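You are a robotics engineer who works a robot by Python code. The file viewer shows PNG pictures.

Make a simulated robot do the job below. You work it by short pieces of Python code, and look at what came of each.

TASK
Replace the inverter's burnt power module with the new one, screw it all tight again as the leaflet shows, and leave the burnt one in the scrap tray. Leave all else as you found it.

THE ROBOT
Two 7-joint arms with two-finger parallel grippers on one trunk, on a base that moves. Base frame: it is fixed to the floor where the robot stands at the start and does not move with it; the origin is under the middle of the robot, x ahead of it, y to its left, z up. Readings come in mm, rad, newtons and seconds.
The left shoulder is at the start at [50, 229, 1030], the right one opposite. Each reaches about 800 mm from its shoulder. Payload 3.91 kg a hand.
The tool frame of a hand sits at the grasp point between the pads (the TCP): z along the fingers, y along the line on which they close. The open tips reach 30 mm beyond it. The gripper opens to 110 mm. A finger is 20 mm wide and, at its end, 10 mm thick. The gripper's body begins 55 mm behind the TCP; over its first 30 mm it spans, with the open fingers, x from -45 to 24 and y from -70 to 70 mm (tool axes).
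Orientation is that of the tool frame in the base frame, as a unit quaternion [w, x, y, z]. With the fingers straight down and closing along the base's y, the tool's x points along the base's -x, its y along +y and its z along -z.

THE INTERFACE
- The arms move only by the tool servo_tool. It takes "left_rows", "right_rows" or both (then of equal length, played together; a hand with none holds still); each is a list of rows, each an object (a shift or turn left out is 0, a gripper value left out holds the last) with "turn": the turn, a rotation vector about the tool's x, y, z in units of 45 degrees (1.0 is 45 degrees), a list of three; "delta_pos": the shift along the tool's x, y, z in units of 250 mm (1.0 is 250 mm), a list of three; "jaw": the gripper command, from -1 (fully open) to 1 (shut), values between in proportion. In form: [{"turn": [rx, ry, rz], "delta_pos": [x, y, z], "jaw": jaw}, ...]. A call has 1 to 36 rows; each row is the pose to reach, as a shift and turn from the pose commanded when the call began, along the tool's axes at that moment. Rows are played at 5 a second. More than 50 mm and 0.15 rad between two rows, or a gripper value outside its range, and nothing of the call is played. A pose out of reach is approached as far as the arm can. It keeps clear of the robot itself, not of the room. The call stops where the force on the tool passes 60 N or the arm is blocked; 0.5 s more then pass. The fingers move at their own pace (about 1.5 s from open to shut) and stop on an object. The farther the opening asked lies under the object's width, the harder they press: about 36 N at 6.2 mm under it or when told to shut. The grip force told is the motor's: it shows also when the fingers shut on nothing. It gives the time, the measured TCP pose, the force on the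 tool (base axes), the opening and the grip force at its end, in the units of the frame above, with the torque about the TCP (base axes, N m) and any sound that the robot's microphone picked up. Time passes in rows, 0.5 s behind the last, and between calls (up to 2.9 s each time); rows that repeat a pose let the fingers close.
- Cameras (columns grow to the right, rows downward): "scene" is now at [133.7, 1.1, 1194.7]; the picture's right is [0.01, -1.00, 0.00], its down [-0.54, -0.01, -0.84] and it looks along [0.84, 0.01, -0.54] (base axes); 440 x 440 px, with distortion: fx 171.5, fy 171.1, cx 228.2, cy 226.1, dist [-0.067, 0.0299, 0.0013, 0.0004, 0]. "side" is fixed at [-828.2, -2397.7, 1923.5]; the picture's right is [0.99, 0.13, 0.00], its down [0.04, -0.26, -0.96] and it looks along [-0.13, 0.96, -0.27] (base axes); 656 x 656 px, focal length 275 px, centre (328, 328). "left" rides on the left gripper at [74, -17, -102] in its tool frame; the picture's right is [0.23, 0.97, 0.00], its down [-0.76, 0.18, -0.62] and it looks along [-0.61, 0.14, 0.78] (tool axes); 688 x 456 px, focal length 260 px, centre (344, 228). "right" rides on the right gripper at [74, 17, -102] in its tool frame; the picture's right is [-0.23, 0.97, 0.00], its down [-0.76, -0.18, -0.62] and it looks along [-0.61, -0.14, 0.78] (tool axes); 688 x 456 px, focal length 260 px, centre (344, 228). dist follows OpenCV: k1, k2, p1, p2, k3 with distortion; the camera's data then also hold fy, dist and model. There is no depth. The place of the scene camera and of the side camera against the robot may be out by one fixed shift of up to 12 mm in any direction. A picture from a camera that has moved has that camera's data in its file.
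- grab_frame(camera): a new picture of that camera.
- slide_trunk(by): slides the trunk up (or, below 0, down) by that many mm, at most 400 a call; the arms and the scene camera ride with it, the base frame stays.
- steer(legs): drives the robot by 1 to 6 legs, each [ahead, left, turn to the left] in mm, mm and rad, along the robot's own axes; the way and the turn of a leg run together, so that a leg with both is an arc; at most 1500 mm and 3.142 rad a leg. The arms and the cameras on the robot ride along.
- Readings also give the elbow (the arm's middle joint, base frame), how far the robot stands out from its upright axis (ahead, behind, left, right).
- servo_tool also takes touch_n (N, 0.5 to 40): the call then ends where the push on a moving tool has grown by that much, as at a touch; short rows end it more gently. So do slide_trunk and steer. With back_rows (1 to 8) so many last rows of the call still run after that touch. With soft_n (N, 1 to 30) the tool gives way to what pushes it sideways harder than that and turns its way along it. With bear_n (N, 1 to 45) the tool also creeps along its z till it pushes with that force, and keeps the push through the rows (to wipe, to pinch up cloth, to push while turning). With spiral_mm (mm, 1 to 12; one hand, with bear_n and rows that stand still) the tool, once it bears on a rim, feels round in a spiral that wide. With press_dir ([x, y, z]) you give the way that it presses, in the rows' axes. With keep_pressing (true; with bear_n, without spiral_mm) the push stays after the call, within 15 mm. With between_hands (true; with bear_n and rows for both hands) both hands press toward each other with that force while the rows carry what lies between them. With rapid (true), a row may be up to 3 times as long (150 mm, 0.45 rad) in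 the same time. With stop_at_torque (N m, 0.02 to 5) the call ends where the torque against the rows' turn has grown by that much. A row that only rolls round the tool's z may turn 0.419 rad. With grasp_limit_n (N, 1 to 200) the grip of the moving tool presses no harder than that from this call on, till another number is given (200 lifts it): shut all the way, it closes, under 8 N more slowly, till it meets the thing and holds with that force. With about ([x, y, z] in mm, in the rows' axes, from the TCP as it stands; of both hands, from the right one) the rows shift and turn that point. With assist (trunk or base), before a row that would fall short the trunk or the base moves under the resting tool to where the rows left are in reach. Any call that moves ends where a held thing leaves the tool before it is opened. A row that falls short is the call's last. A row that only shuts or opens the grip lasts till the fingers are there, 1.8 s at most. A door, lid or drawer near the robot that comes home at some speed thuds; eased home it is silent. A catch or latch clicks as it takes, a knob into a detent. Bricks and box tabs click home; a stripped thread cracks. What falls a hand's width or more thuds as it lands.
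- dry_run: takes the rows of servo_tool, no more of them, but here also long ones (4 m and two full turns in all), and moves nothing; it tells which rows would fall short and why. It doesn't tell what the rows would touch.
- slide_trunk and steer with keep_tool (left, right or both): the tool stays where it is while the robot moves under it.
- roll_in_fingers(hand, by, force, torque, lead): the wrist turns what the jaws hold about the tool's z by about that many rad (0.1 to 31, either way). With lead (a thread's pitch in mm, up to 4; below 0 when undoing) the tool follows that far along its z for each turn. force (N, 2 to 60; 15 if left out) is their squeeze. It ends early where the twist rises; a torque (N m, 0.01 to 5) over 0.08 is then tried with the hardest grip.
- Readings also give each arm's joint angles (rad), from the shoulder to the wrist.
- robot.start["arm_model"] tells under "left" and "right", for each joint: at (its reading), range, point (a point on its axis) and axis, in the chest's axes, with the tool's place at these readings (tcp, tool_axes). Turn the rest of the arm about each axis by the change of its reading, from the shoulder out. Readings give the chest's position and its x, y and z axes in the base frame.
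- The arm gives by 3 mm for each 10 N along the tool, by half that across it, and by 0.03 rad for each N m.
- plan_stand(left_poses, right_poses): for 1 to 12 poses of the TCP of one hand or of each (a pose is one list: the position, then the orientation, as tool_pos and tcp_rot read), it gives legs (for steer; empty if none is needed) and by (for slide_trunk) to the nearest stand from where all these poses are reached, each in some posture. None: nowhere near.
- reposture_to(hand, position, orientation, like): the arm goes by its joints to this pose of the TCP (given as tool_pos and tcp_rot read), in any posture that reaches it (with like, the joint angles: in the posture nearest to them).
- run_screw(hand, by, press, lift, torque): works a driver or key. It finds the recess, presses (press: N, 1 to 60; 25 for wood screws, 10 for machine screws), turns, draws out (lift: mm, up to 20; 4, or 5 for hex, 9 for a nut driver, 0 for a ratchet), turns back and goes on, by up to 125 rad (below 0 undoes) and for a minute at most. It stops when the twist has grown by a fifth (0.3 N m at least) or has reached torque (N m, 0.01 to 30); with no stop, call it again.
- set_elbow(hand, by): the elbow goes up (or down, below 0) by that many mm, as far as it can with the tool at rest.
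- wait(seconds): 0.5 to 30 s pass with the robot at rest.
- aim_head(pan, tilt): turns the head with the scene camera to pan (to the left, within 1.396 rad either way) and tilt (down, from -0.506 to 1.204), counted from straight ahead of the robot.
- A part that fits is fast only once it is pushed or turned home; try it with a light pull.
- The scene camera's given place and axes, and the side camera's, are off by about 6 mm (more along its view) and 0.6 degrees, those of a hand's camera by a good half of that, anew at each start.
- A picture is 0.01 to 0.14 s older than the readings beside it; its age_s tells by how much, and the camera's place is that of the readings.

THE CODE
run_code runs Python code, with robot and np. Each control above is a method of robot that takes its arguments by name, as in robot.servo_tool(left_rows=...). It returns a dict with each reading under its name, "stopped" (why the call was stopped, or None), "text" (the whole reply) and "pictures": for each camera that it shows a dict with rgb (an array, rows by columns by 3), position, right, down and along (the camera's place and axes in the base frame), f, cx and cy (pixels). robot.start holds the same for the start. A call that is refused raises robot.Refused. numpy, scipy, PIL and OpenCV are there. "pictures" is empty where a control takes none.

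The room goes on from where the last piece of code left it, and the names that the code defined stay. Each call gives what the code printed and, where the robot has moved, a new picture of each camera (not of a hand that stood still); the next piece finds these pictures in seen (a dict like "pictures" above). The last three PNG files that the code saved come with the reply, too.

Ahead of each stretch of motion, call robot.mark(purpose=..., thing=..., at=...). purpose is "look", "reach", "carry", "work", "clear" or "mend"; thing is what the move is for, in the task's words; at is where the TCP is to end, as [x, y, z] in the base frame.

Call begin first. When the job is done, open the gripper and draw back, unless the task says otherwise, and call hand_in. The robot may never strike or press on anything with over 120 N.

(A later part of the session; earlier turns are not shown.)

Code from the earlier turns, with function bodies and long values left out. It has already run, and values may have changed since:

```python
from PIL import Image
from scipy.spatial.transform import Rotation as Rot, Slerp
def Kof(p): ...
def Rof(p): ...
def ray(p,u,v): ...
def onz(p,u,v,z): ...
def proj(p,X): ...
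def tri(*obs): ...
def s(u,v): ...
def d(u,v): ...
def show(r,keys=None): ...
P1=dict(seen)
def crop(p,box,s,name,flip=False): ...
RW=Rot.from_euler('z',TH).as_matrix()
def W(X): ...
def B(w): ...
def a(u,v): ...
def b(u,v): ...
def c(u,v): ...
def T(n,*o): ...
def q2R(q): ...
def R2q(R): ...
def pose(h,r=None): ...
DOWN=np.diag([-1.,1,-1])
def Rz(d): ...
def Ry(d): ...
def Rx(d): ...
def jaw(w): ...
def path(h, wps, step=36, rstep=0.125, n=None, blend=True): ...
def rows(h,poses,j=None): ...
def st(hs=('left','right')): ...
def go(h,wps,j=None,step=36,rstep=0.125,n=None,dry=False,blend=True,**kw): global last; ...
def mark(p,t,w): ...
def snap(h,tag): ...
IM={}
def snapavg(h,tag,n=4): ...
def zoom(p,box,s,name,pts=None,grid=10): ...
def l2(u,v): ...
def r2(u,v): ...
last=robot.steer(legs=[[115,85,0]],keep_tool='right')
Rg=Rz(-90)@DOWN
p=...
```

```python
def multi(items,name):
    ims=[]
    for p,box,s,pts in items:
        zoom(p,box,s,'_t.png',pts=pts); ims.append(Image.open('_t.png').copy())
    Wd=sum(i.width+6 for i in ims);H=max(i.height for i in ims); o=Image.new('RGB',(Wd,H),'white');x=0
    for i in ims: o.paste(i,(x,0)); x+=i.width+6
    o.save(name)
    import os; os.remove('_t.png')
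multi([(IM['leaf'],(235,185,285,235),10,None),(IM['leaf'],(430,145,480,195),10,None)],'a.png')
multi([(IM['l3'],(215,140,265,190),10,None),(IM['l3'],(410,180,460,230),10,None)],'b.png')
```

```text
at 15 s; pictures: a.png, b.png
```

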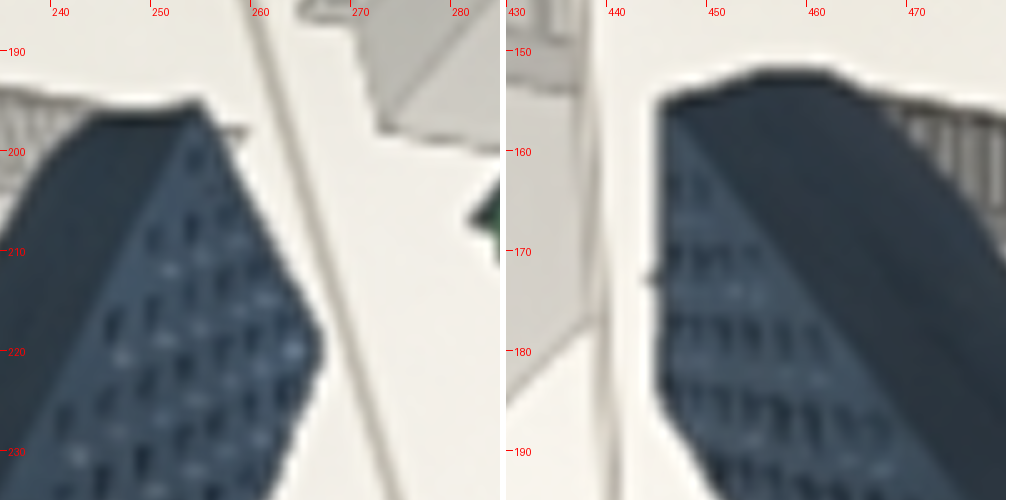

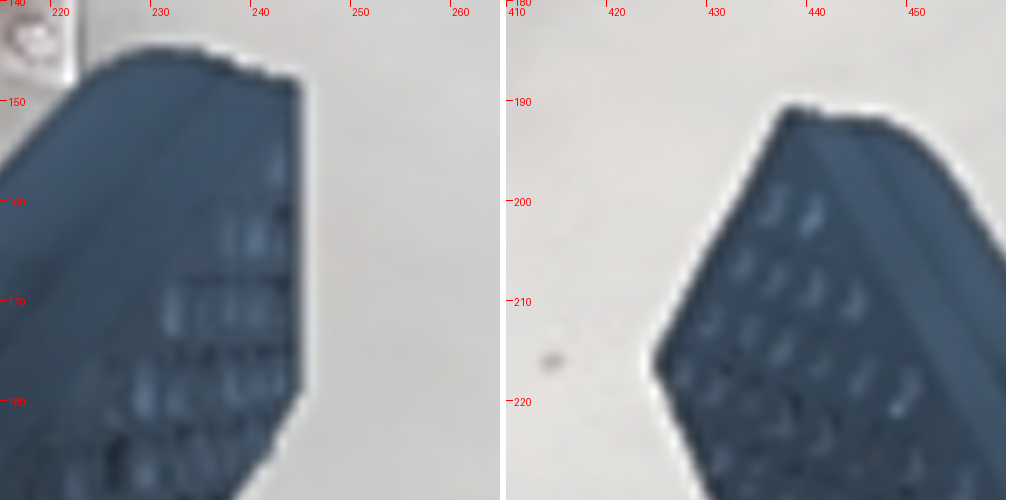

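```python
from scipy.optimize import least_squares
def _M(r,d,a):
    U,_,Vt=np.linalg.svd(np.array([r,d,a]).T); return U@Vt
MNT={'left':(np.array([74,-17.4,-102.]),Rot.from_rotvec([-0.5671,-0.4472,1.2872]).as_matrix()),
     'right':(np.array([73.6,17.4,-101.6]),Rot.from_rotvec([-0.4780,-0.6033,1.7242]).as_matrix())}
for h,k in (('left','l1'),('right','r1')):
    pic=dict(P1[h]);pic['hand']=h;pic['tag']=k
    pic['tool']=pose(h,{'left_tool_pos':[610.1,192.4,1032.9],'left_tcp_rot':[0.001,0.107,0.994,0],'right_tool_pos':[475.1,-81.6,1066.0],'right_tcp_rot':[0,0.107,0.994,0]}); IM[k]=pic
def toolest(pic):
    p,R=pic['tool']; t,Rm=MNT[pic['hand']]
    Rc=RW.T@_M(pic['right'],pic['down'],pic['along'])@Rm.T
    Ra=Rot.from_matrix([R,Rc]).mean().as_matrix(); pc=W(pic['position'])-Ra@t
    return (p+pc)/2,Ra
F=260.3;CX=343.5;CY=227.5
OBS={}   # (tag,name)->(u,v,sigma)
def ob(tag,x0,y0,s,sig=0.4,**kw):
    for n,(u,v) in kw.items(): OBS[tag,n]=(x0+u/s,y0+v/s,sig)
ob('l1',-.375,59.625,4,bFR=(294,57),bFL=(1254,287),tFR=(241,115),tFL=(1156,322),tBR=(406,535),tBL=(1121,664),pFR=(252,279),pFL=(1113,457),pinR=(434,446),cap1=(1025,555),cap2=(1022,628),g1=(262,386),g2=(285,437),g3=(306,485),sR=(600,483),m1=(72,468),m4=(292,671),m3=(169,695),mh1=(64,539),mh2=(177,638))
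ob('r1',239.625,119.625,4,bFR=(577,230),bFL=(1325,77),tFR=(653,279),tFL=(1347,146),tBR=(680,525),pFR=(690,381),pFL=(1340,264),pinR=(826,452),pinL=(1210,386),cap1=(1341,366),cap2=(1314,424),g1=(748,452),g2=(749,482),g3=(750,510),m1=(402,560),m2=(309,609))
ob('l2',0,50,4,tFR=(621,58),tFL=(1222,206),tBR=(678,375),tBL=(1186,483),bFR=(626,25),bFL=(1285,194),pFR=(624,167),pFL=(1189,300),pinR=(736,286),pinL=(1068,360),sR=(845,312),sL=(963,338),mh1=(403,392),mh2=(471,476),hL=(997,617),sp1=(97,210),sp2=(227,206),g1=(637,236),g2=(644,273),g3=(651,308),cap1=(1134,358),cap2=(1129,423),m1=(421,334),m2=(313,357),m3=(453,527),m4=(553,503))
ob('r2',250,100,5,tFR=(689,228),tFL=(1308,89),tBR=(724,494),bFR=(620,195),bFL=(1309,39),pFR=(721,323),pFL=(1305,198),pinR=(848,386),pinL=(1191,317),sR=(956,367),mh1=(432,611),mh2=(487,664),hL=(1008,611),hR=(924,626),sp1=(179,556),sp2=(277,511),sp3=(397,676),g1=(773,382),g2=(776,413),g3=(779,443),cap1=(1296,281),cap2=(1285,349),m1=(452,550),m2=(361,609),m3=(472,717),m4=(558,663))
ob('l3',0,0,5,tBR=(414,210),tBL=(1226,418),sR=(610,23),sL=(808,79),pinL=(984,127),cap1=(1070,94),cap2=(1078,221),mh1=(36,286),mh2=(168,442),hR=(872,663),hL=(989,689),m1=(41,175),m3=(158,533),m4=(299,496))
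ob('r4',400,0,7,mh1=(442,514),mh2=(853,213),m1=(149,421),m2=(362,847),m3=(1147,319),sp3=(794,676))
ob('r4',200,0,4,sp2=(759,619))
FOBS=[('right',110.4,1,-1,255.1,194.7),('right',110.4,-1,-1,267.7,219.5),('right',110.4,1,1,445.1,155.0),('right',110.4,-1,1,445.1,184.2),
('right',52,1,-1,300.3,185.2),('right',52,-1,-1,310.3,211.2),('right',52,1,1,391.8,165.8),
('left',109.9,1,-1,245.1,148.0),('left',109.9,-1,-1,245.2,179.1),('left',109.9,1,1,437.9,190.3),('left',109.9,-1,1,424.6,216.0)]
CAL={h:np.zeros(6) for h in MNT}; NOISE={}; PT={}
def mount(h,c=None):
    c=CAL[h] if c is None else c; t,Rm=MNT[h]; return t+c[:3],Rot.from_rotvec(c[3:]).as_matrix()@Rm
def toolof(tag,n=None):
    pic=IM[tag]
    if 'te' not in pic: pic['te']=toolest(pic)
    p,R=pic['te']; n=NOISE.get(tag,np.zeros(6)) if n is None else n
    return p+n[:3],Rot.from_rotvec(n[3:]).as_matrix()@R
def cam(tag,c=None,n=None):
    p,R=toolof(tag,n); t,Rm=mount(IM[tag]['hand'],c); return p+R@t,R@Rm
def pj(C,X):
    x=(np.array(X,float)-C[0])@C[1]; return x[...,:2]/x[...,2:]*F+[CX,CY]
def ry(C,u,v):
    d=C[1]@np.array([(u-CX)/F,(v-CY)/F,1]); return C[0],d/np.linalg.norm(d)
def atz(C,u,v,z,k=2):
    if isinstance(C,str): C=cam(C)
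    o,d=ry(C,u,v); return o+d*(z-o[k])/d[k]
def tr(*obs):
    A=np.zeros((3,3));b_=np.zeros(3);rs=[]
    for C,u,v in obs:
        if isinstance(C,str): C=cam(C)
        o,d=ry(C,u,v);M=np.eye(3)-np.outer(d,d);A+=M;b_+=M@o;rs.append((o,M))
    X=np.linalg.solve(A,b_); return X,[round(float(np.linalg.norm(M@(X-o))),2) for o,M in rs]
LEVEL=[['tFR','tFL','tBR','tBL'],['mh1','mh2','m1','m2','m3','m4'],['sp1','sp2','sp3'],['hL','hR'],['pinL','pinR'],['g1','g2','g3']]
def BA(verbose=True):
    from collections import Counter
    cnt=Counter(n for t,n in OBS); names=[n for n in cnt if cnt[n]>=2]
    tags=sorted({t for t,n in OBS if n in names})
    X0=[PT[n] if n in PT else tr(*[(t,*OBS[t,m][:2]) for t,m in OBS if m==n])[0] for n in names]
    x0=np.r_[CAL['left'],CAL['right'],10,30,np.concatenate([NOISE.get(t,np.zeros(6)) for t in tags]),np.ravel(X0)]
    by={t:[(names.index(n),OBS[tt,n]) for tt,n in OBS if tt==t and n in names] for t in tags}
    by={t:(np.array([i for i,o in v]),np.array([o for i,o in v])) for t,v in by.items()}
    def un(x): return {'left':x[:6],'right':x[6:12]},x[12:14],x[14:14+6*len(tags)].reshape(-1,6),x[14+6*len(tags):].reshape(-1,3)
    def res(x,det=False):
        c,fz,N,X=un(x); r=[];dd={}
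        for t,n in zip(tags,N):
            i,o=by[t]; e=pj(cam(t,c[IM[t]['hand']],n),X[i])-o[:,:2]; r.append((e/o[:,2:]).ravel()); dd[t]=e
            r.append(n/np.array([.5,.5,.5,.0012,.0012,.0012]))
        e=np.array([pj(mount(h,c[h]),[sx*fz[0],sy*w/2,fz[1]])-[u,v] for h,w,sx,sy,u,v in FOBS]); r.append(e.ravel()/.4); dd['f']=e
        for h in c: r.append(c[h]/np.array([2.5,2.5,2.5,.005,.005,.005]))
        r.append((fz-[10,30])/[.5,.5])
        for g in LEVEL:
            i=[names.index(n) for n in g if n in names]
            if len(i)>1: r.append((X[i,2]-X[i,2].mean())/.1)
        return dd if det else np.concatenate(r)
    s=least_squares(res,x0,loss='soft_l1',f_scale=2,x_scale='jac'); c,fz,N,X=un(s.x)
    CAL.update(c); NOISE.update(dict(zip(tags,N))); PT.update(dict(zip(names,X)))
    sd=np.sqrt(np.diag(np.linalg.inv(s.jac.T@s.jac))); 
    dd=res(s.x,True)
    for i,h in enumerate(c): print(h,c[h][:3],c[h][3:]*1000,'sd',sd[6*i:6*i+3],sd[6*i+3:6*i+6]*1000)
    print('finger',fz,'rms',np.sqrt((dd['f']**2).mean()).round(2))
    for t in tags: print(t,'rms %.2f'%np.sqrt((dd[t]**2).mean()),NOISE[t][:3],NOISE[t][3:]*1000,[(names[i],e.round(1).tolist()) for i,e in zip(by[t][0],dd[t]) if abs(e).max()>.9])
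    if verbose:
        for n in (names if verbose is True else verbose): print(n,PT[n])
BA()
```

```text
left [-1.84  0.16 -0.58] [-0.51 -0.85 -4.11] sd [0.33 0.3  0.57] [1.53 1.97 1.37]
right [ 2.35 -1.99 -2.16] [2.   5.4  1.82] sd [0.34 0.33 0.56] [1.58 1.93 1.47]
finger [ 9.36 30.1 ] rms 0.41
l1 rms 0.17 [-0.48  0.14 -0.11] [ 0.32  0.41 -0.01] []
l2 rms 0.23 [ 0.1   0.25 -0.32] [ 0.59 -0.14  0.05] [('cap2', [-0.2, -1.0])]
l3 rms 0.14 [ 0.23 -0.17  0.14] [-0.56 -0.26 -0.23] []
r1 rms 0.30 [ 0.08 -0.32  0.6 ] [-0.25 -0.55 -0.3 ] []
r2 rms 0.19 [-0.16 -0.14 -0.45] [-0.09  0.79 -0.19] []
r4 rms 0.14 [0.18 0.23 0.18] [ 0.09 -0.29  0.29] []
bFR [ 416.59 -127.94  839.27]
bFL [417.83 111.55 838.84]
tFR [ 417.26 -108.28  881.01]
tFL [417.5   91.03 881.02]
tBR [ 526.72 -108.7   881.02]
tBL [527.45  91.47 881.02]
pFR [ 445.82 -102.95  899.66]
pFL [446.45  85.97 898.94]
pinR [471.73 -64.84 913.87]
cap1 [460.49  72.22 927.34]
cap2 [483.6   72.04 926.28]
g1 [459.69 -90.53 920.94]
g2 [471.92 -90.61 920.93]
g3 [484.08 -90.68 920.94]
sR [472.09 -28.65 915.02]
m1 [ 547.98 -224.87  852.23]
m4 [ 620.38 -191.77  852.22]
m3 [ 642.69 -239.09  852.21]
mh1 [ 576.97 -240.3   852.22]
mh2 [ 613.39 -223.74  852.23]
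pinL [472.11  47.65 913.86]
m2 [ 569.29 -272.18  852.22]
sL [472.26  10.98 914.33]
hL [632.62   8.73 857.48]
sp1 [ 532.39 -347.31  836.25]
sp2 [ 518.93 -296.23  836.25]
hR [632.44 -27.48 857.48]
sp3 [ 622.71 -270.31  836.25]
at 15 s; pictures: none, as the robot has not moved
```

```python
def plane(C,a,b):
    if isinstance(C,str): C=cam(C)
    n=np.cross(ry(C,*a)[1],ry(C,*b)[1]); n/=np.linalg.norm(n); return n,n@C[0]
def rayplane(C,u,v,pl):
    if isinstance(C,str): C=cam(C)
    o,d=ry(C,u,v); return o+d*(pl[1]-pl[0]@o)/(pl[0]@d)
sa=(270+714/8,150+135/8); sb=(270+820/8,150+730/8)
for nm,pl_ in (('r2',plane('r2',(250+250/5,100+468/5),(250+70/5,100+496/5))),('l2',plane('l2',(150/4,50+128/4),(0,50+88/4)))):
    print(nm,rayplane('r4',*sa,pl_),rayplane('r4',*sb,pl_))
pl4=plane('r4',sa,sb)
def axis_prof(tag,A,dvec,pts):
    C=cam(tag); out=[]
    for u,v in pts:
        o,d=ry(C,u,v); n=np.cross(d,dvec); n/=np.linalg.norm(n)
        s_=np.linalg.lstsq(np.c_[dvec,-d],o-A,rcond=None)[0][0]; out.append((s_,(o-A)@n))
    return np.array(out)
Ls=[(500,95),(465,125),(449,165),(463,230),(480,300),(497,370),(512,430),(535,495),(567,580),(568,620),(580,655)]
Rs=[(600,81),(635,110),(648,170),(657,250),(665,320),(675,390),(679,450),(676,510),(677,560),(690,615),(683,640)]
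for z in (851,):
    A=atz('r4',*sa,z);Bt=atz('r4',*sb,z);dv=(Bt-A)/np.linalg.norm(Bt-A);print(A,Bt,np.degrees(np.arctan2(dv[0],-dv[1])))
    print(np.c_[axis_prof('r4',A,dv,[(200+u/4,v/4) for u,v in Ls]),axis_prof('r4',A,dv,[(200+u/4,v/4) for u,v in Rs])])
    print('end',atz('r4',200+545/4,75/4,z))
zoom(IM['r1'],(250,205,370,265),10,'a.png',pts=pj(cam('r1'),[A,Bt,A-100*dv]))
```

```text
r2 [ 489.6  -295.19  849.35] [ 485.97 -389.55  845.86]
l2 [ 489.59 -295.33  849.06] [ 486.06 -388.34  847.22]
[ 489.69 -294.42  851.  ] [ 486.32 -384.99  851.  ] -2.128801229321393
[[-104.55    5.64 -103.05  -10.81]
 [-101.89   12.28  -98.21  -15.79]
 [ -97.21   16.33  -89.79  -16.63]
 [ -87.83   16.45  -78.06  -16.39]
 [ -76.94   16.24  -66.98  -16.19]
 [ -65.23   16.02  -54.99  -16.34]
 [ -54.44   15.73  -44.12  -15.6 ]
 [ -41.58   14.08  -32.72  -13.41]
 [ -23.09   11.31  -22.46  -12.19]
 [ -14.47   12.89  -10.01  -13.28]
 [  -5.94   11.93   -4.54  -11.02]]
end [ 495.78 -188.98  851.  ]
at 15 s; pictures: a.png
```

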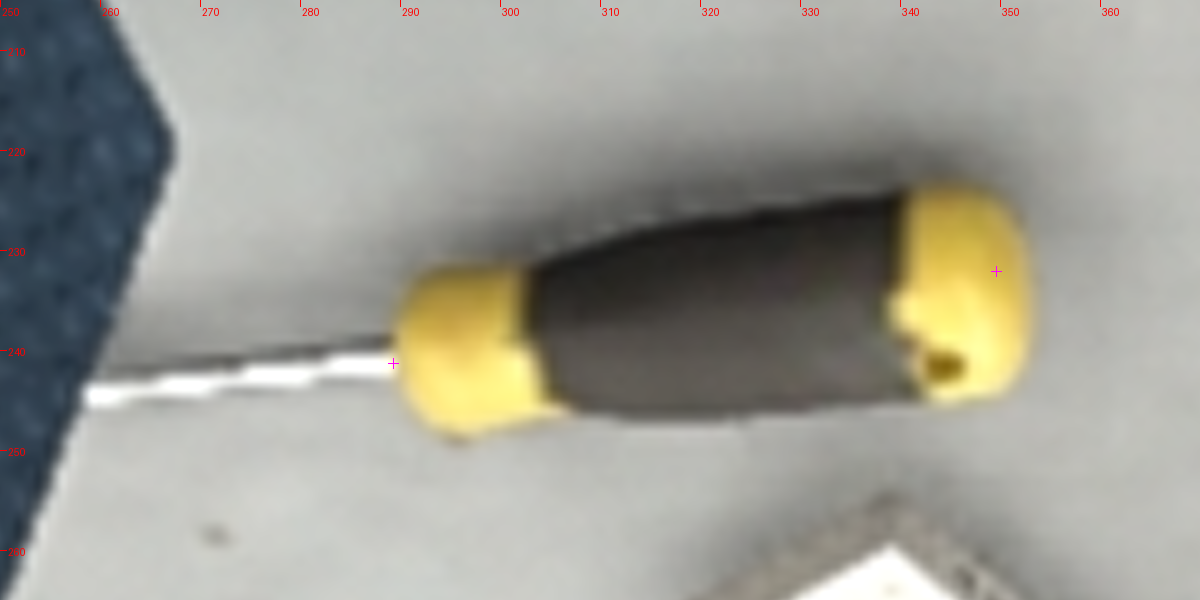

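```python
def frame(x=None,y=None,z=None):
    n=lambda a:np.array(a,float)/np.linalg.norm(a)
    if y is None: x=n(x); z=n(np.array(z)-x*(x@np.array(z))); y=np.cross(z,x)
    elif x is None: z=n(z); y=n(np.array(y)-z*(z@np.array(y))); x=np.cross(y,z)
    return np.c_[x,y,z]
dD=np.array([-0.0385,-0.9988,-0.029]);dD/=np.linalg.norm(dD)
DEND=np.array([489.6,-295.3,849.2])-105*dD
Rpick=frame(x=-dD,z=[0,0,-1]); Ppick=DEND+52*dD-19*Rpick[:,2]; print(DEND,Ppick)
mark('reach','screwdriver',Ppick)
go('right',[(Ppick+[0,0,40],Rpick),(Ppick,Rpick)],step=25)
p=snapavg('right','r5')
zoom(p,(220,0,480,300),4,'a.png',grid=20,pts=pj(cam('r5'),[DEND+s_*dD for s_ in (0,52,105,200)]))
```

```text
[ 493.64 -190.42  852.25] [ 491.62 -242.91  869.73]
t 16.4 stopped None
right [ 492.19 -242.26  870.2 ] z [0.002, 0.024, -1.0] y [0.999, -0.032, 0.001] F [-0.01 -0.41  1.3 ] T [-0.05  0.01 -0.02] w 52.0 0.0 q [1.37, 1.239, -1.733, 1.984, -1.761, 1.257, -0.763]
  > right joints allow a turn about the tool's z of: [3.665, -2.269]
at 16 s; pictures: scene, right, side, a.png
```

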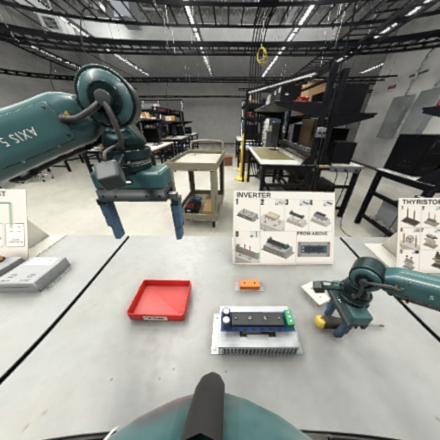

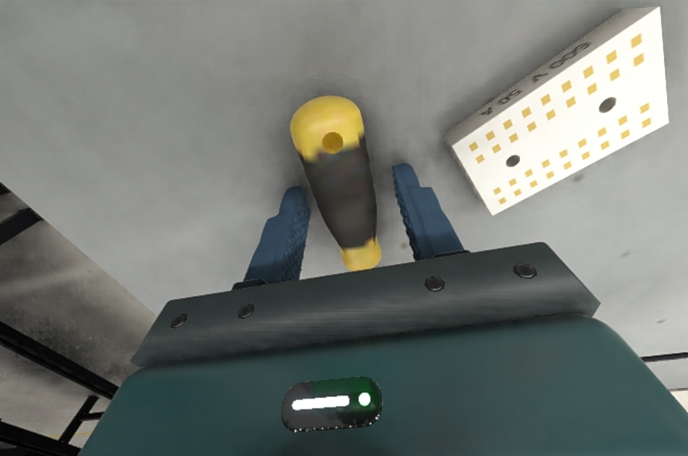

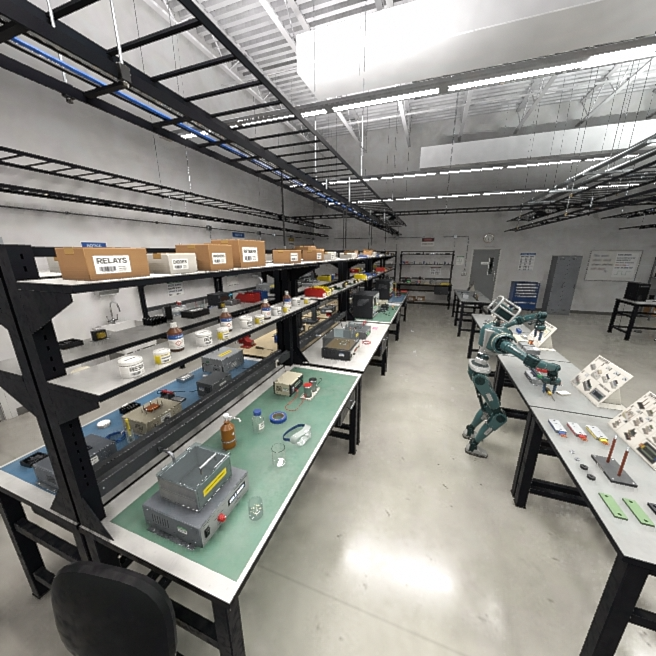

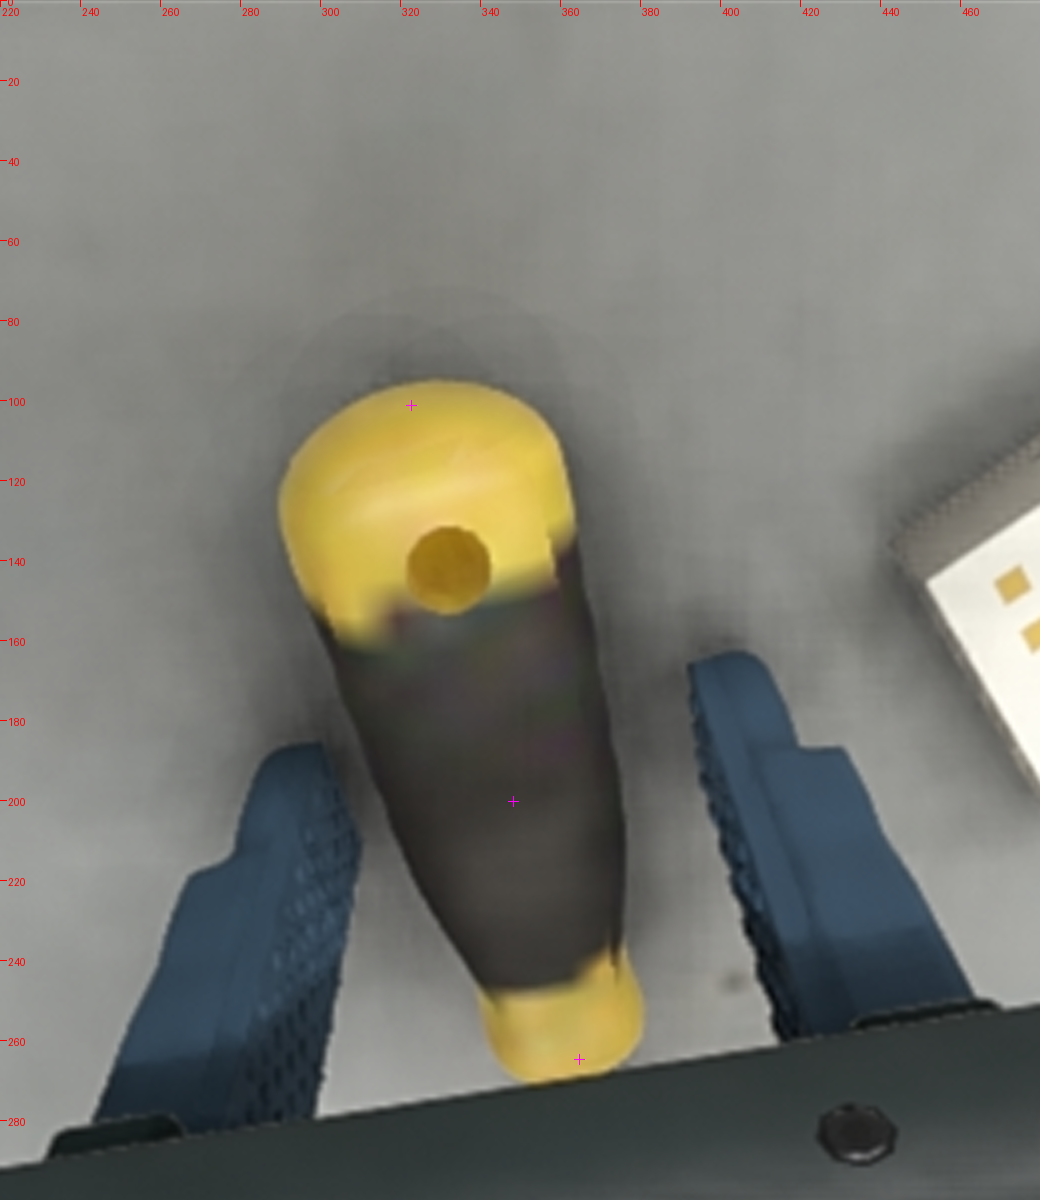

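```python
def grip(h,w,n=1,**kw):
    global last
    last=robot.servo_tool(**{h+'_rows':[{'jaw':jaw(w)}]*n},**kw); st(h)
def go2(lw,rw,jl=None,jr=None,step=36,rstep=0.125,dry=False,**kw):
    global last
    n=max(len(path('left',lw,step,rstep)),len(path('right',rw,step,rstep)))
    a_=dict(left_rows=rows('left',path('left',lw,step,rstep,n),jl),right_rows=rows('right',path('right',rw,step,rstep,n),jr))
    if dry: print(n,robot.dry_run(**a_)['text']); return
    last=robot.servo_tool(**a_,**kw); st()
grip('right',0)
snapavg('right','r6'); PUT=toolof('r6')
RhoR=Rx(45)@Rz(-90)@DOWN; RhoL=Rx(-45)@DOWN; PhoR=np.array([490,-110,1070.])
endH=PhoR+RhoR@np.array([52,0,19]); PpreL=endH-50*RhoL[:,2]; print(endH,PpreL)
go2([(PpreL-60*RhoL[:,2],RhoL),(PpreL,RhoL)],[(Ppick+[0,0,80],Rpick),(PhoR,RhoR)],jl=50,dry=True)
go2([(PpreL-60*RhoL[:,2],RhoL),(endH+40*RhoL[:,2],RhoL)],[(Ppick+[0,0,80],Rpick),(PhoR,RhoR)],jl=50,dry=True)
```

```text
t 17.2 stopped None
right [ 491.86 -242.13  870.1 ] z [0.002, 0.024, -1.0] y [0.999, -0.032, 0.001] F [0.57 0.22 0.4 ] T [0.   0.03 0.06] w 32.8 36.2 q [1.37, 1.239, -1.735, 1.986, -1.763, 1.258, -0.763]
  > right joints allow a turn about the tool's z of: [3.665, -2.269]
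[ 490.    -59.8  1093.33] [ 490.    -24.44 1128.69]
11 every row is in reach
13 every row is in reach
at 17 s; pictures: scene, right, side
```

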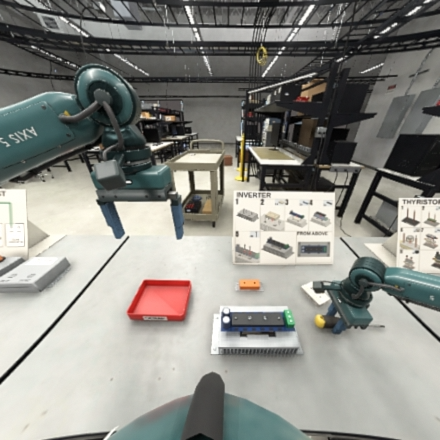

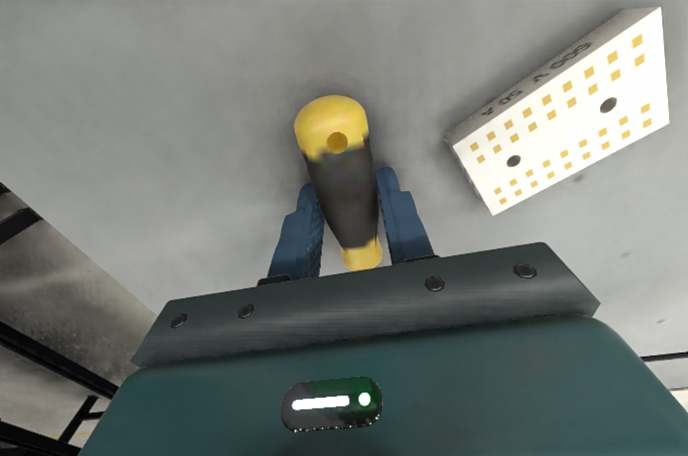

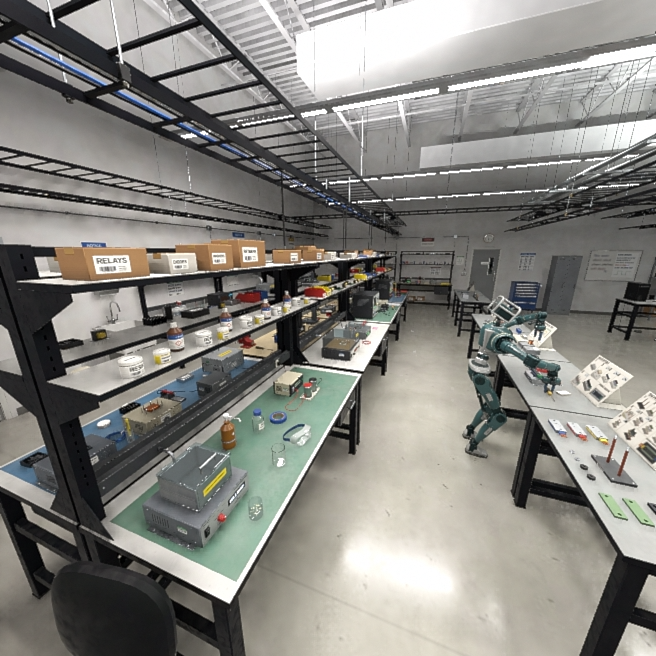

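```python
mark('carry','screwdriver',PhoR)
go2([(PpreL-60*RhoL[:,2],RhoL),(PpreL,RhoL)],[(Ppick+[0,0,80],Rpick),(PhoR,RhoR)],jl=50,step=32)
snapavg('right','r7');snapavg('left','l7')
pR,RR=toolof('r7'); ax=[pR+RR@np.array([52-s_,0,19]) for s_ in (0,52,105,200)]
zoom(IM['l7'],(240,40,440,240),5,'a.png',grid=20,pts=pj(cam('l7'),ax))
zoom(IM['r7'],(220,0,480,300),4,'b.png',grid=20,pts=pj(cam('r7'),ax))
```

```text
t 19.9 stopped None
left [ 490.12  -22.07 1127.2 ] z [-0.001, -0.706, -0.708] y [-0.0, 0.708, -0.706] F [ 0.14 -0.17 -0.6 ] T [0.02 0.01 0.01] w 50.4 0.0 q [1.6, 0.37, -1.337, 1.876, -1.426, 1.011, -1.625]
right [ 491.1  -111.25 1068.9 ] z [0.002, 0.711, -0.703] y [1.0, -0.004, -0.001] F [ 0.46  0.71 -0.9 ] T [ 0.   -0.01 -0.03] w 32.8 36.3 q [1.506, 1.293, -1.419, 2.073, -0.948, 1.119, -0.906]
  > left joints allow a turn about the tool's z of: [1.396, -6.283]
  > right joints allow a turn about the tool's z of: [4.014, -2.094]
at 20 s; pictures: scene, right, left, side, a.png, b.png
```

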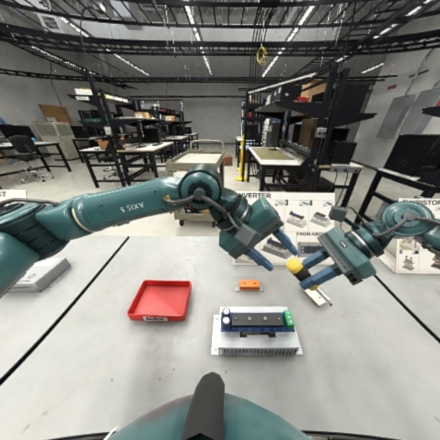

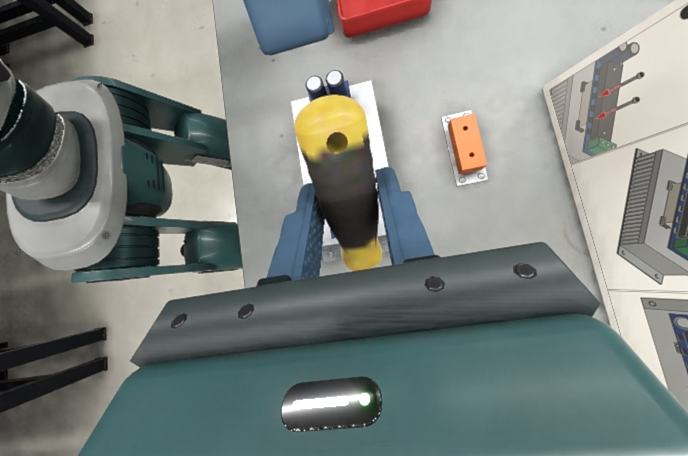

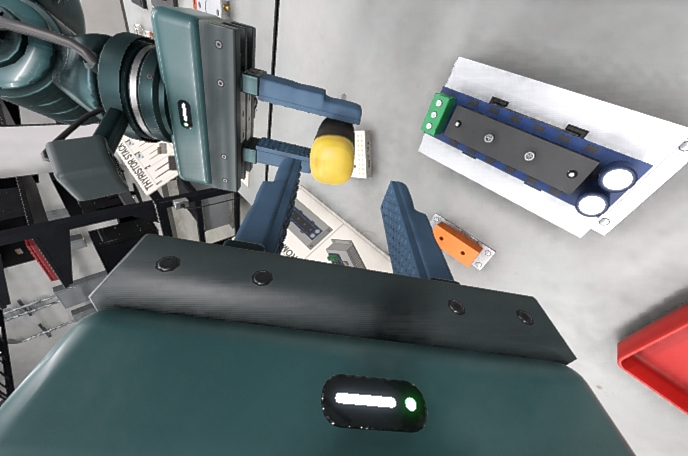

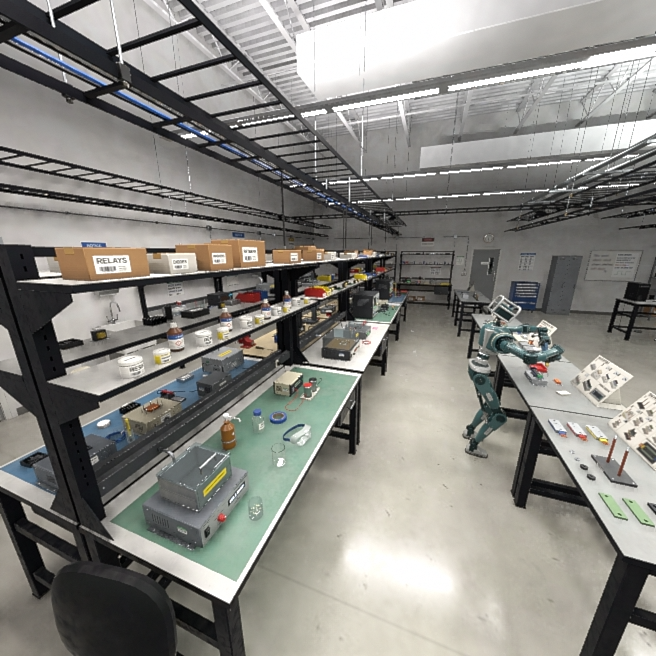

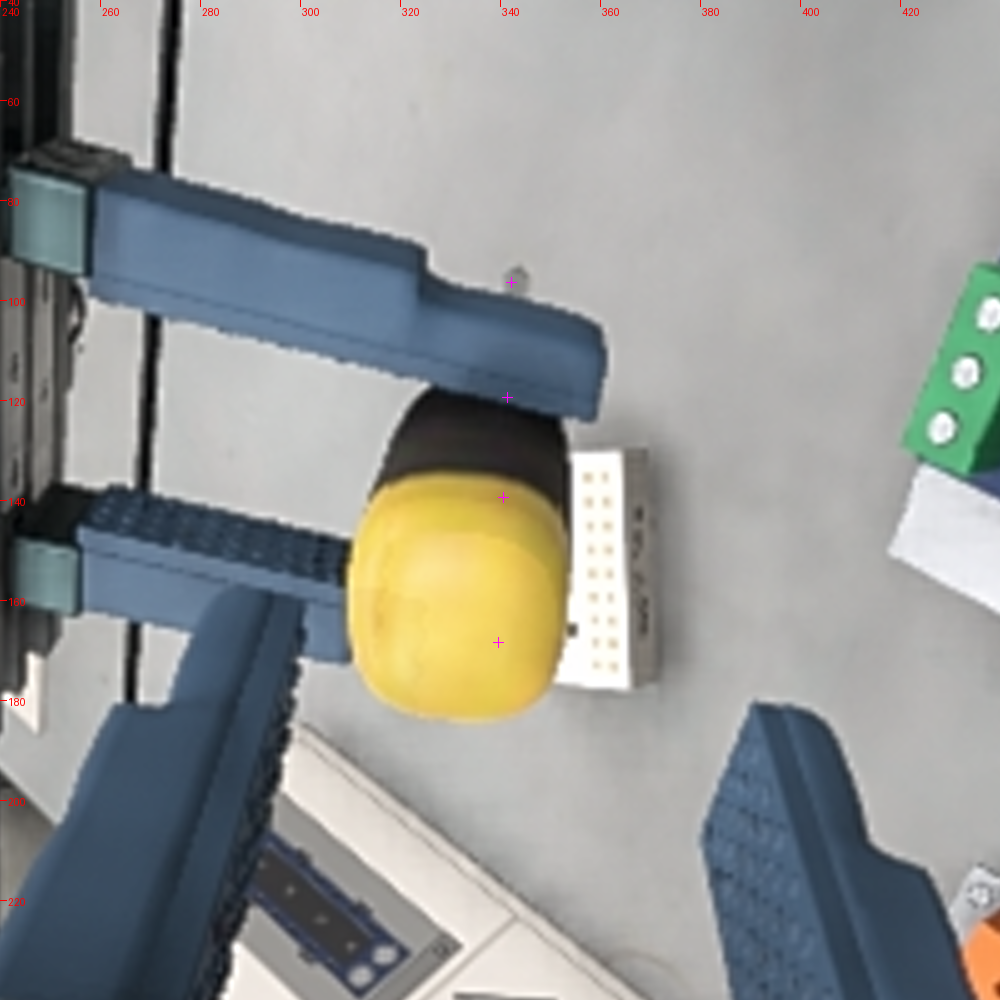

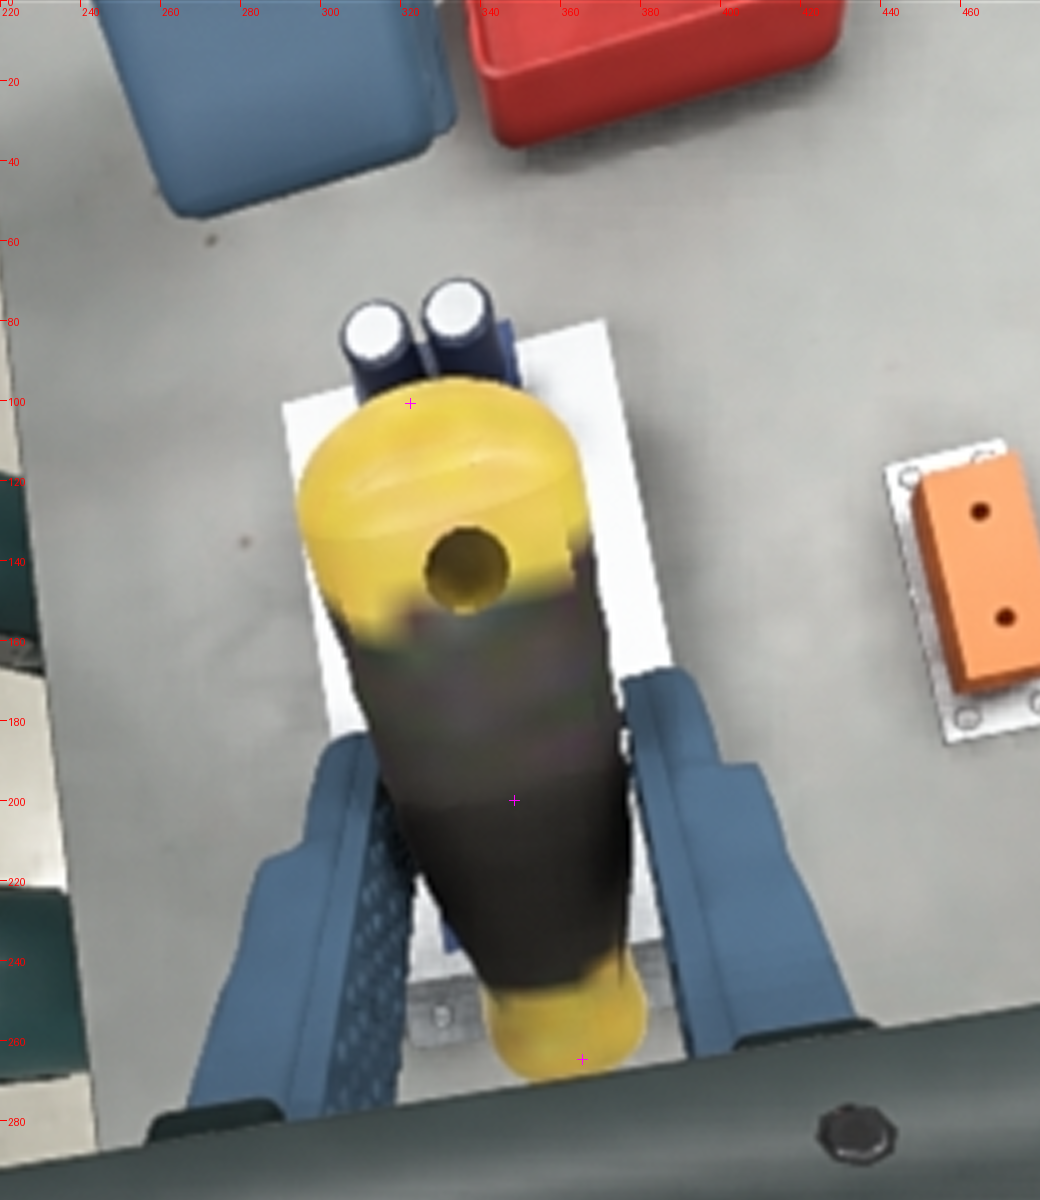

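```python
print(pj(cam('l7'),pR+RR@np.array([9.4,-16.4,30.1])))
zoom(IM['l7'],(410,45,688,280),5,'a.png',grid=20,pts=pj(cam('l7'),[PT[n] for n in PT]))
zoom(IM['r7'],(280,55,500,195),6,'b.png',grid=20,pts=pj(cam('r7'),[PT[n] for n in PT]))
zoom(IM['r5'],(430,0,688,230),5,'c.png',grid=20,pts=pj(cam('r5'),[PT[n] for n in PT]))
```

```text
[360.24 126.12]
at 20 s; pictures: a.png, b.png, c.png
```

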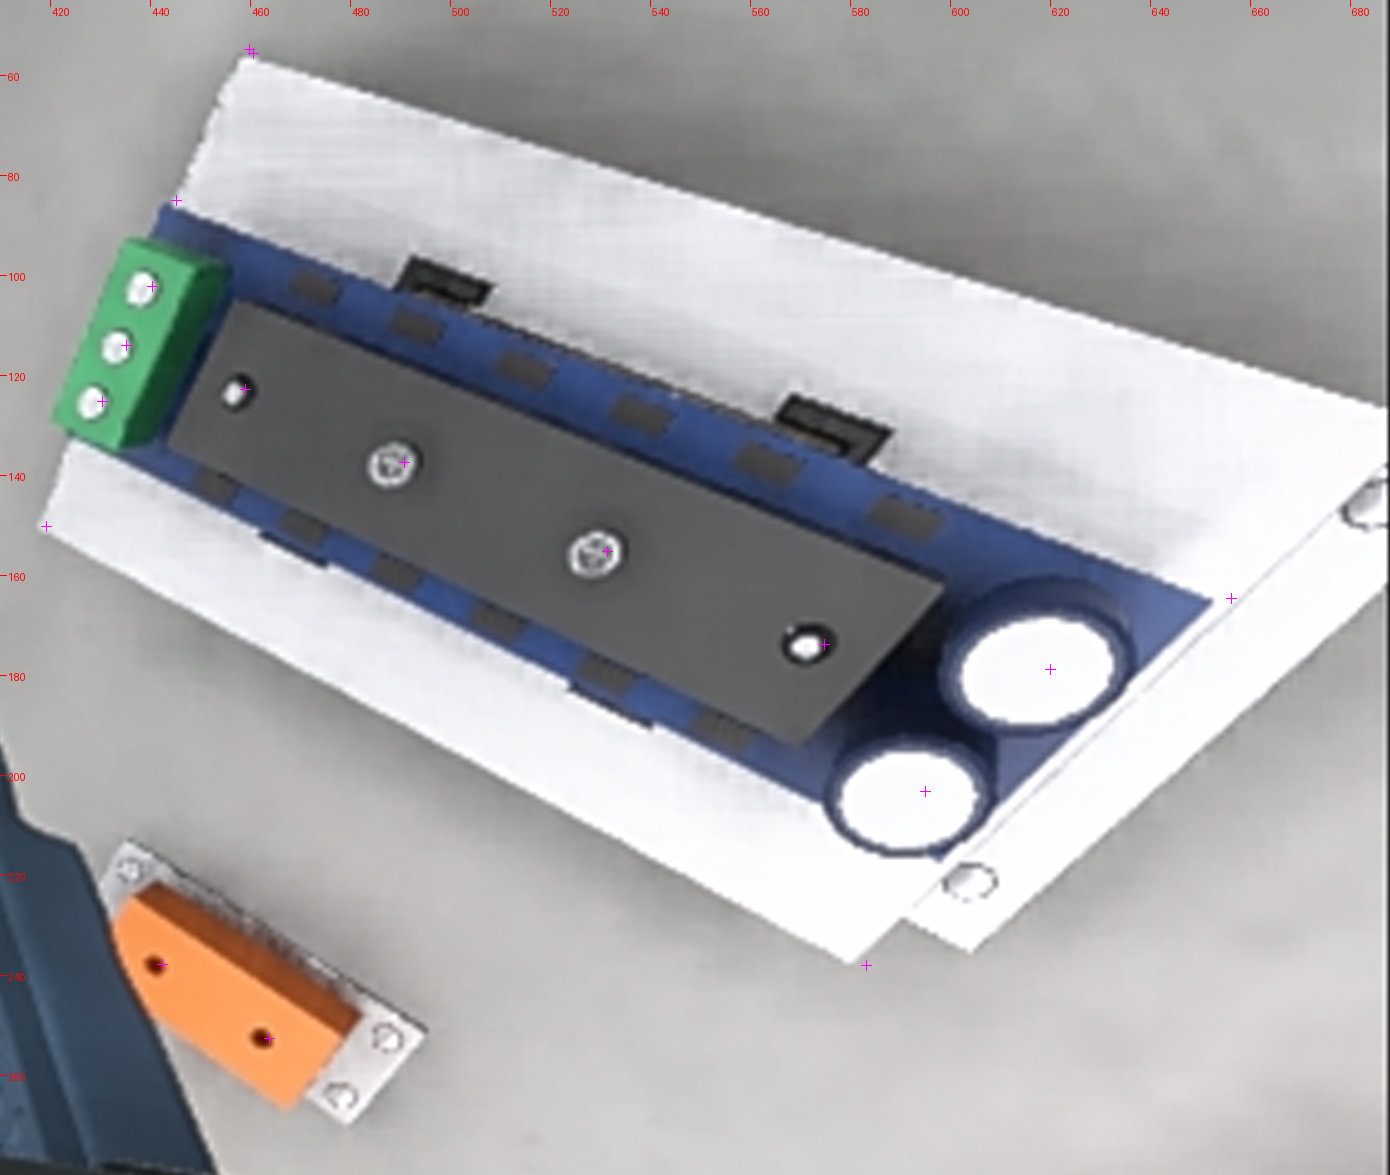

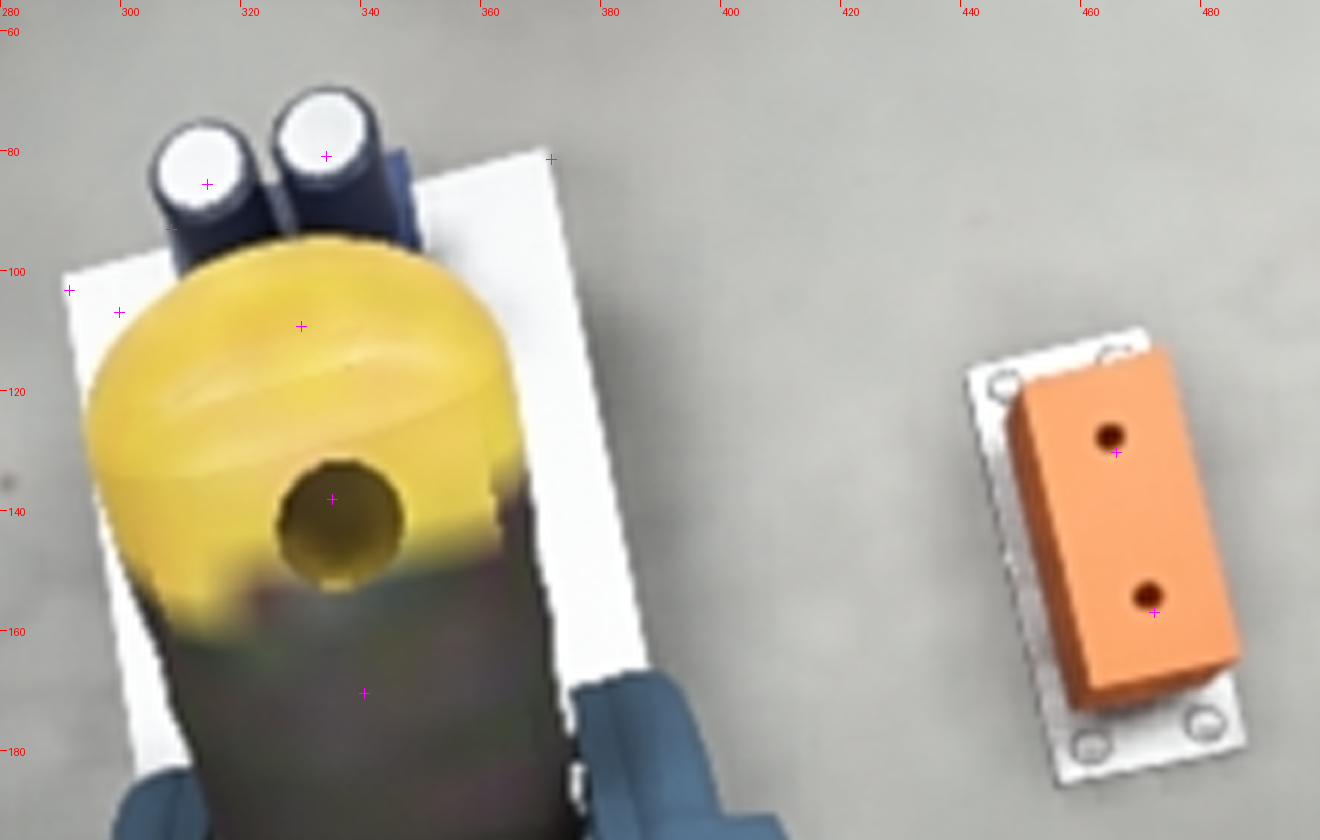

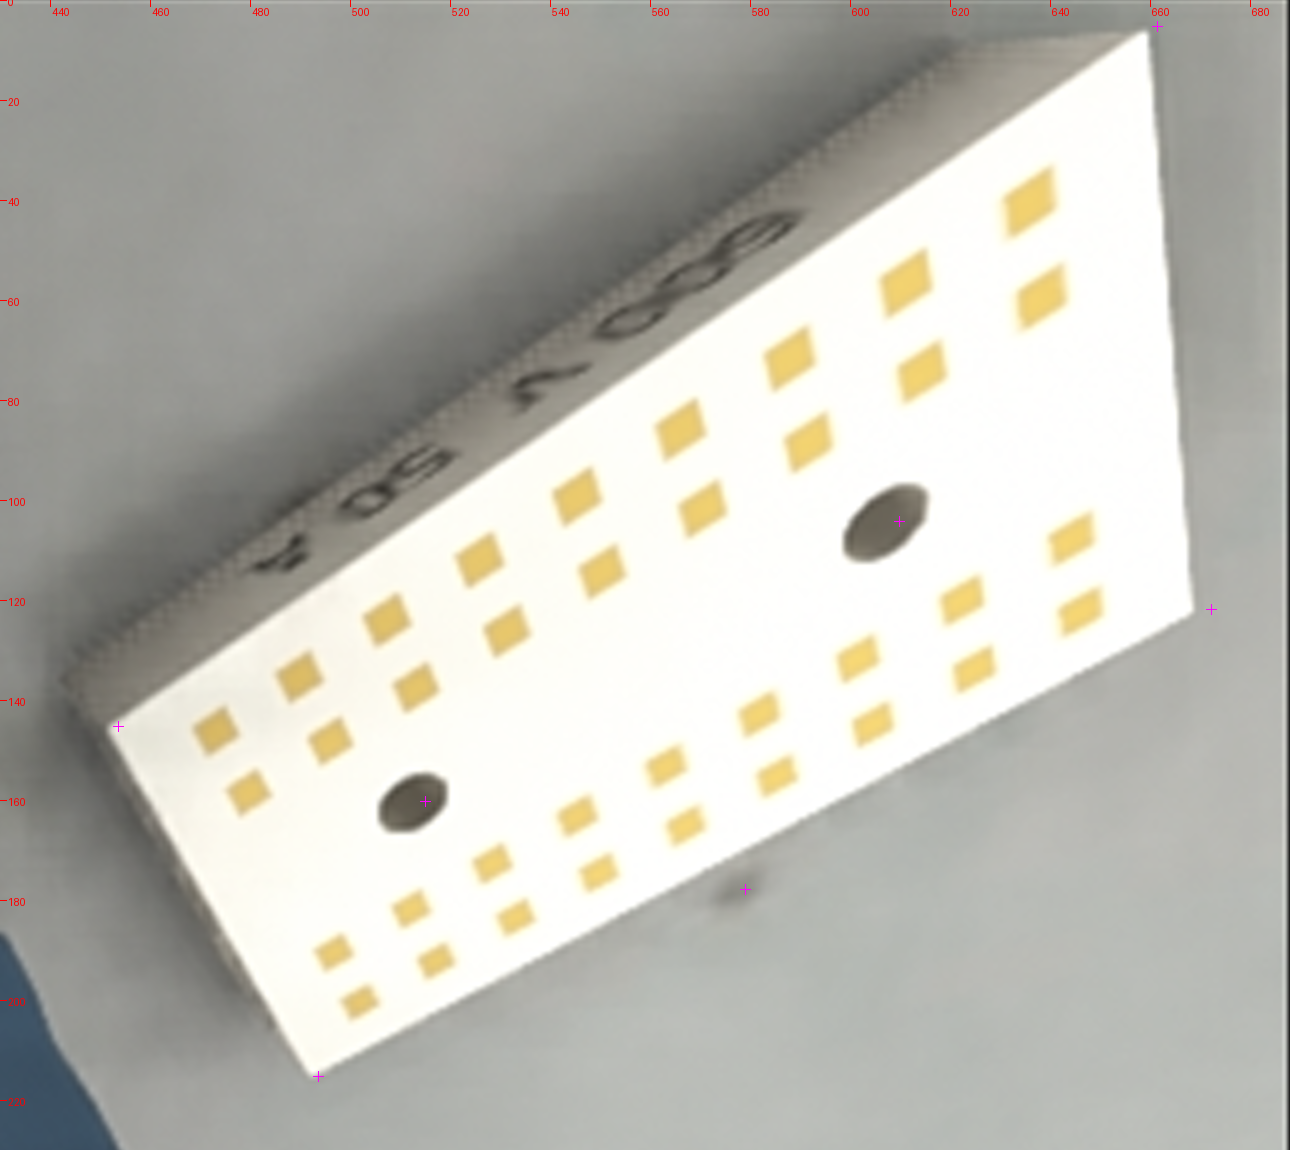

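```python
ob('l7',410,45,5,tFR=(243,55),tBR=(38,528),tBL=(849,964),pFR=(164,202),pFL=(1214,601),g1=(141,288),g2=(116,347),g3=(91,403),pinR=(233,393),pinL=(805,646),sR=(392,465),sL=(595,554),cap1=(1035,671),cap2=(907,797),hR=(155,965),hL=(262,1038))
ob('r7',280,55,6,tFL=(62,273),tBL=(548,147),cap1=(200,166),cap2=(323,131),hL=(1110,436),hR=(1148,595))
ob('r5',430,0,5,m1=(106,728),m2=(313,1079),m3=(1195,612),m4=(1147,30),mh1=(413,802),mh2=(885,522),sp3=(737,889))
ob('r5',220,0,4,sp2=(733,981))
FOBS+=[('left',50.4,1,1,390.8,180.2),('left',50.4,-1,1,380.0,207.5),('left',50.4,1,-1,300.2,159.8)]
LEVEL.append(['cap1','cap2'])
BA()
```

```text
left [-1.81  0.19 -1.99] [-0.29 -1.22 -4.21] sd [0.25 0.24 0.65] [1.22 1.36 1.16]
right [ 2.74 -2.26 -3.68] [0.57 3.11 0.84] sd [0.29 0.28 0.7 ] [1.33 1.59 1.24]
finger [ 9.42 28.55] rms 0.54
l1 rms 0.22 [-0.29  0.16  0.26] [ 0.22  0.31 -0.4 ] []
l2 rms 0.21 [ 0.18  0.28 -0.19] [ 0.49 -0.24 -0.12] []
l3 rms 0.16 [ 0.27 -0.34  0.11] [-0.81 -0.15 -0.56] []
l7 rms 0.15 [-0.9   0.69 -0.27] [0.73 0.6  0.39] []
r1 rms 0.37 [ 0.06 -0.37  0.54] [-0.23 -0.49 -0.48] [('cap2', [0.5, 1.1])]
r2 rms 0.19 [-0.28 -0.29 -0.57] [-0.19  1.56 -0.56] []
r4 rms 0.13 [0.1  0.57 0.13] [ 0.22 -0.17  0.48] []
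r5 rms 0.13 [0.94 0.08 0.35] [ 0.08 -0.39 -0.01] []
r7 rms 0.25 [-0.06 -0.78 -0.39] [-1.   -0.31  0.34] []
bFR [ 416.66 -127.63  841.59]
bFL [417.77 111.54 841.53]
tFR [ 417.24 -107.96  883.29]
tFL [417.49  91.19 883.32]
tBR [ 526.62 -108.38  883.3 ]
tBL [527.38  91.09 883.28]
pFR [ 445.84 -102.77  901.85]
pFL [446.35  86.1  901.4 ]
pinR [471.84 -64.66 916.09]
cap1 [460.34  72.43 929.41]
cap2 [483.7   72.23 929.35]
g1 [459.66 -90.32 923.13]
g2 [471.84 -90.35 923.13]
g3 [484.02 -90.46 923.13]
sR [472.08 -28.46 917.25]
m1 [ 547.7  -224.38  854.69]
m4 [ 620.31 -191.47  854.68]
m3 [ 642.14 -238.58  854.66]
mh1 [ 576.64 -239.74  854.68]
mh2 [ 612.94 -223.16  854.69]
pinL [472.18  47.57 916.1 ]
m2 [ 569.33 -271.74  854.69]
sL [472.12  11.37 917.04]
hL [631.73   9.08 860.6 ]
sp1 [ 532.22 -346.54  838.82]
sp2 [ 518.81 -295.57  838.82]
hR [631.6  -26.85 860.6 ]
sp3 [ 622.46 -269.64  838.82]
at 20 s; pictures: none, as the robot has not moved
```

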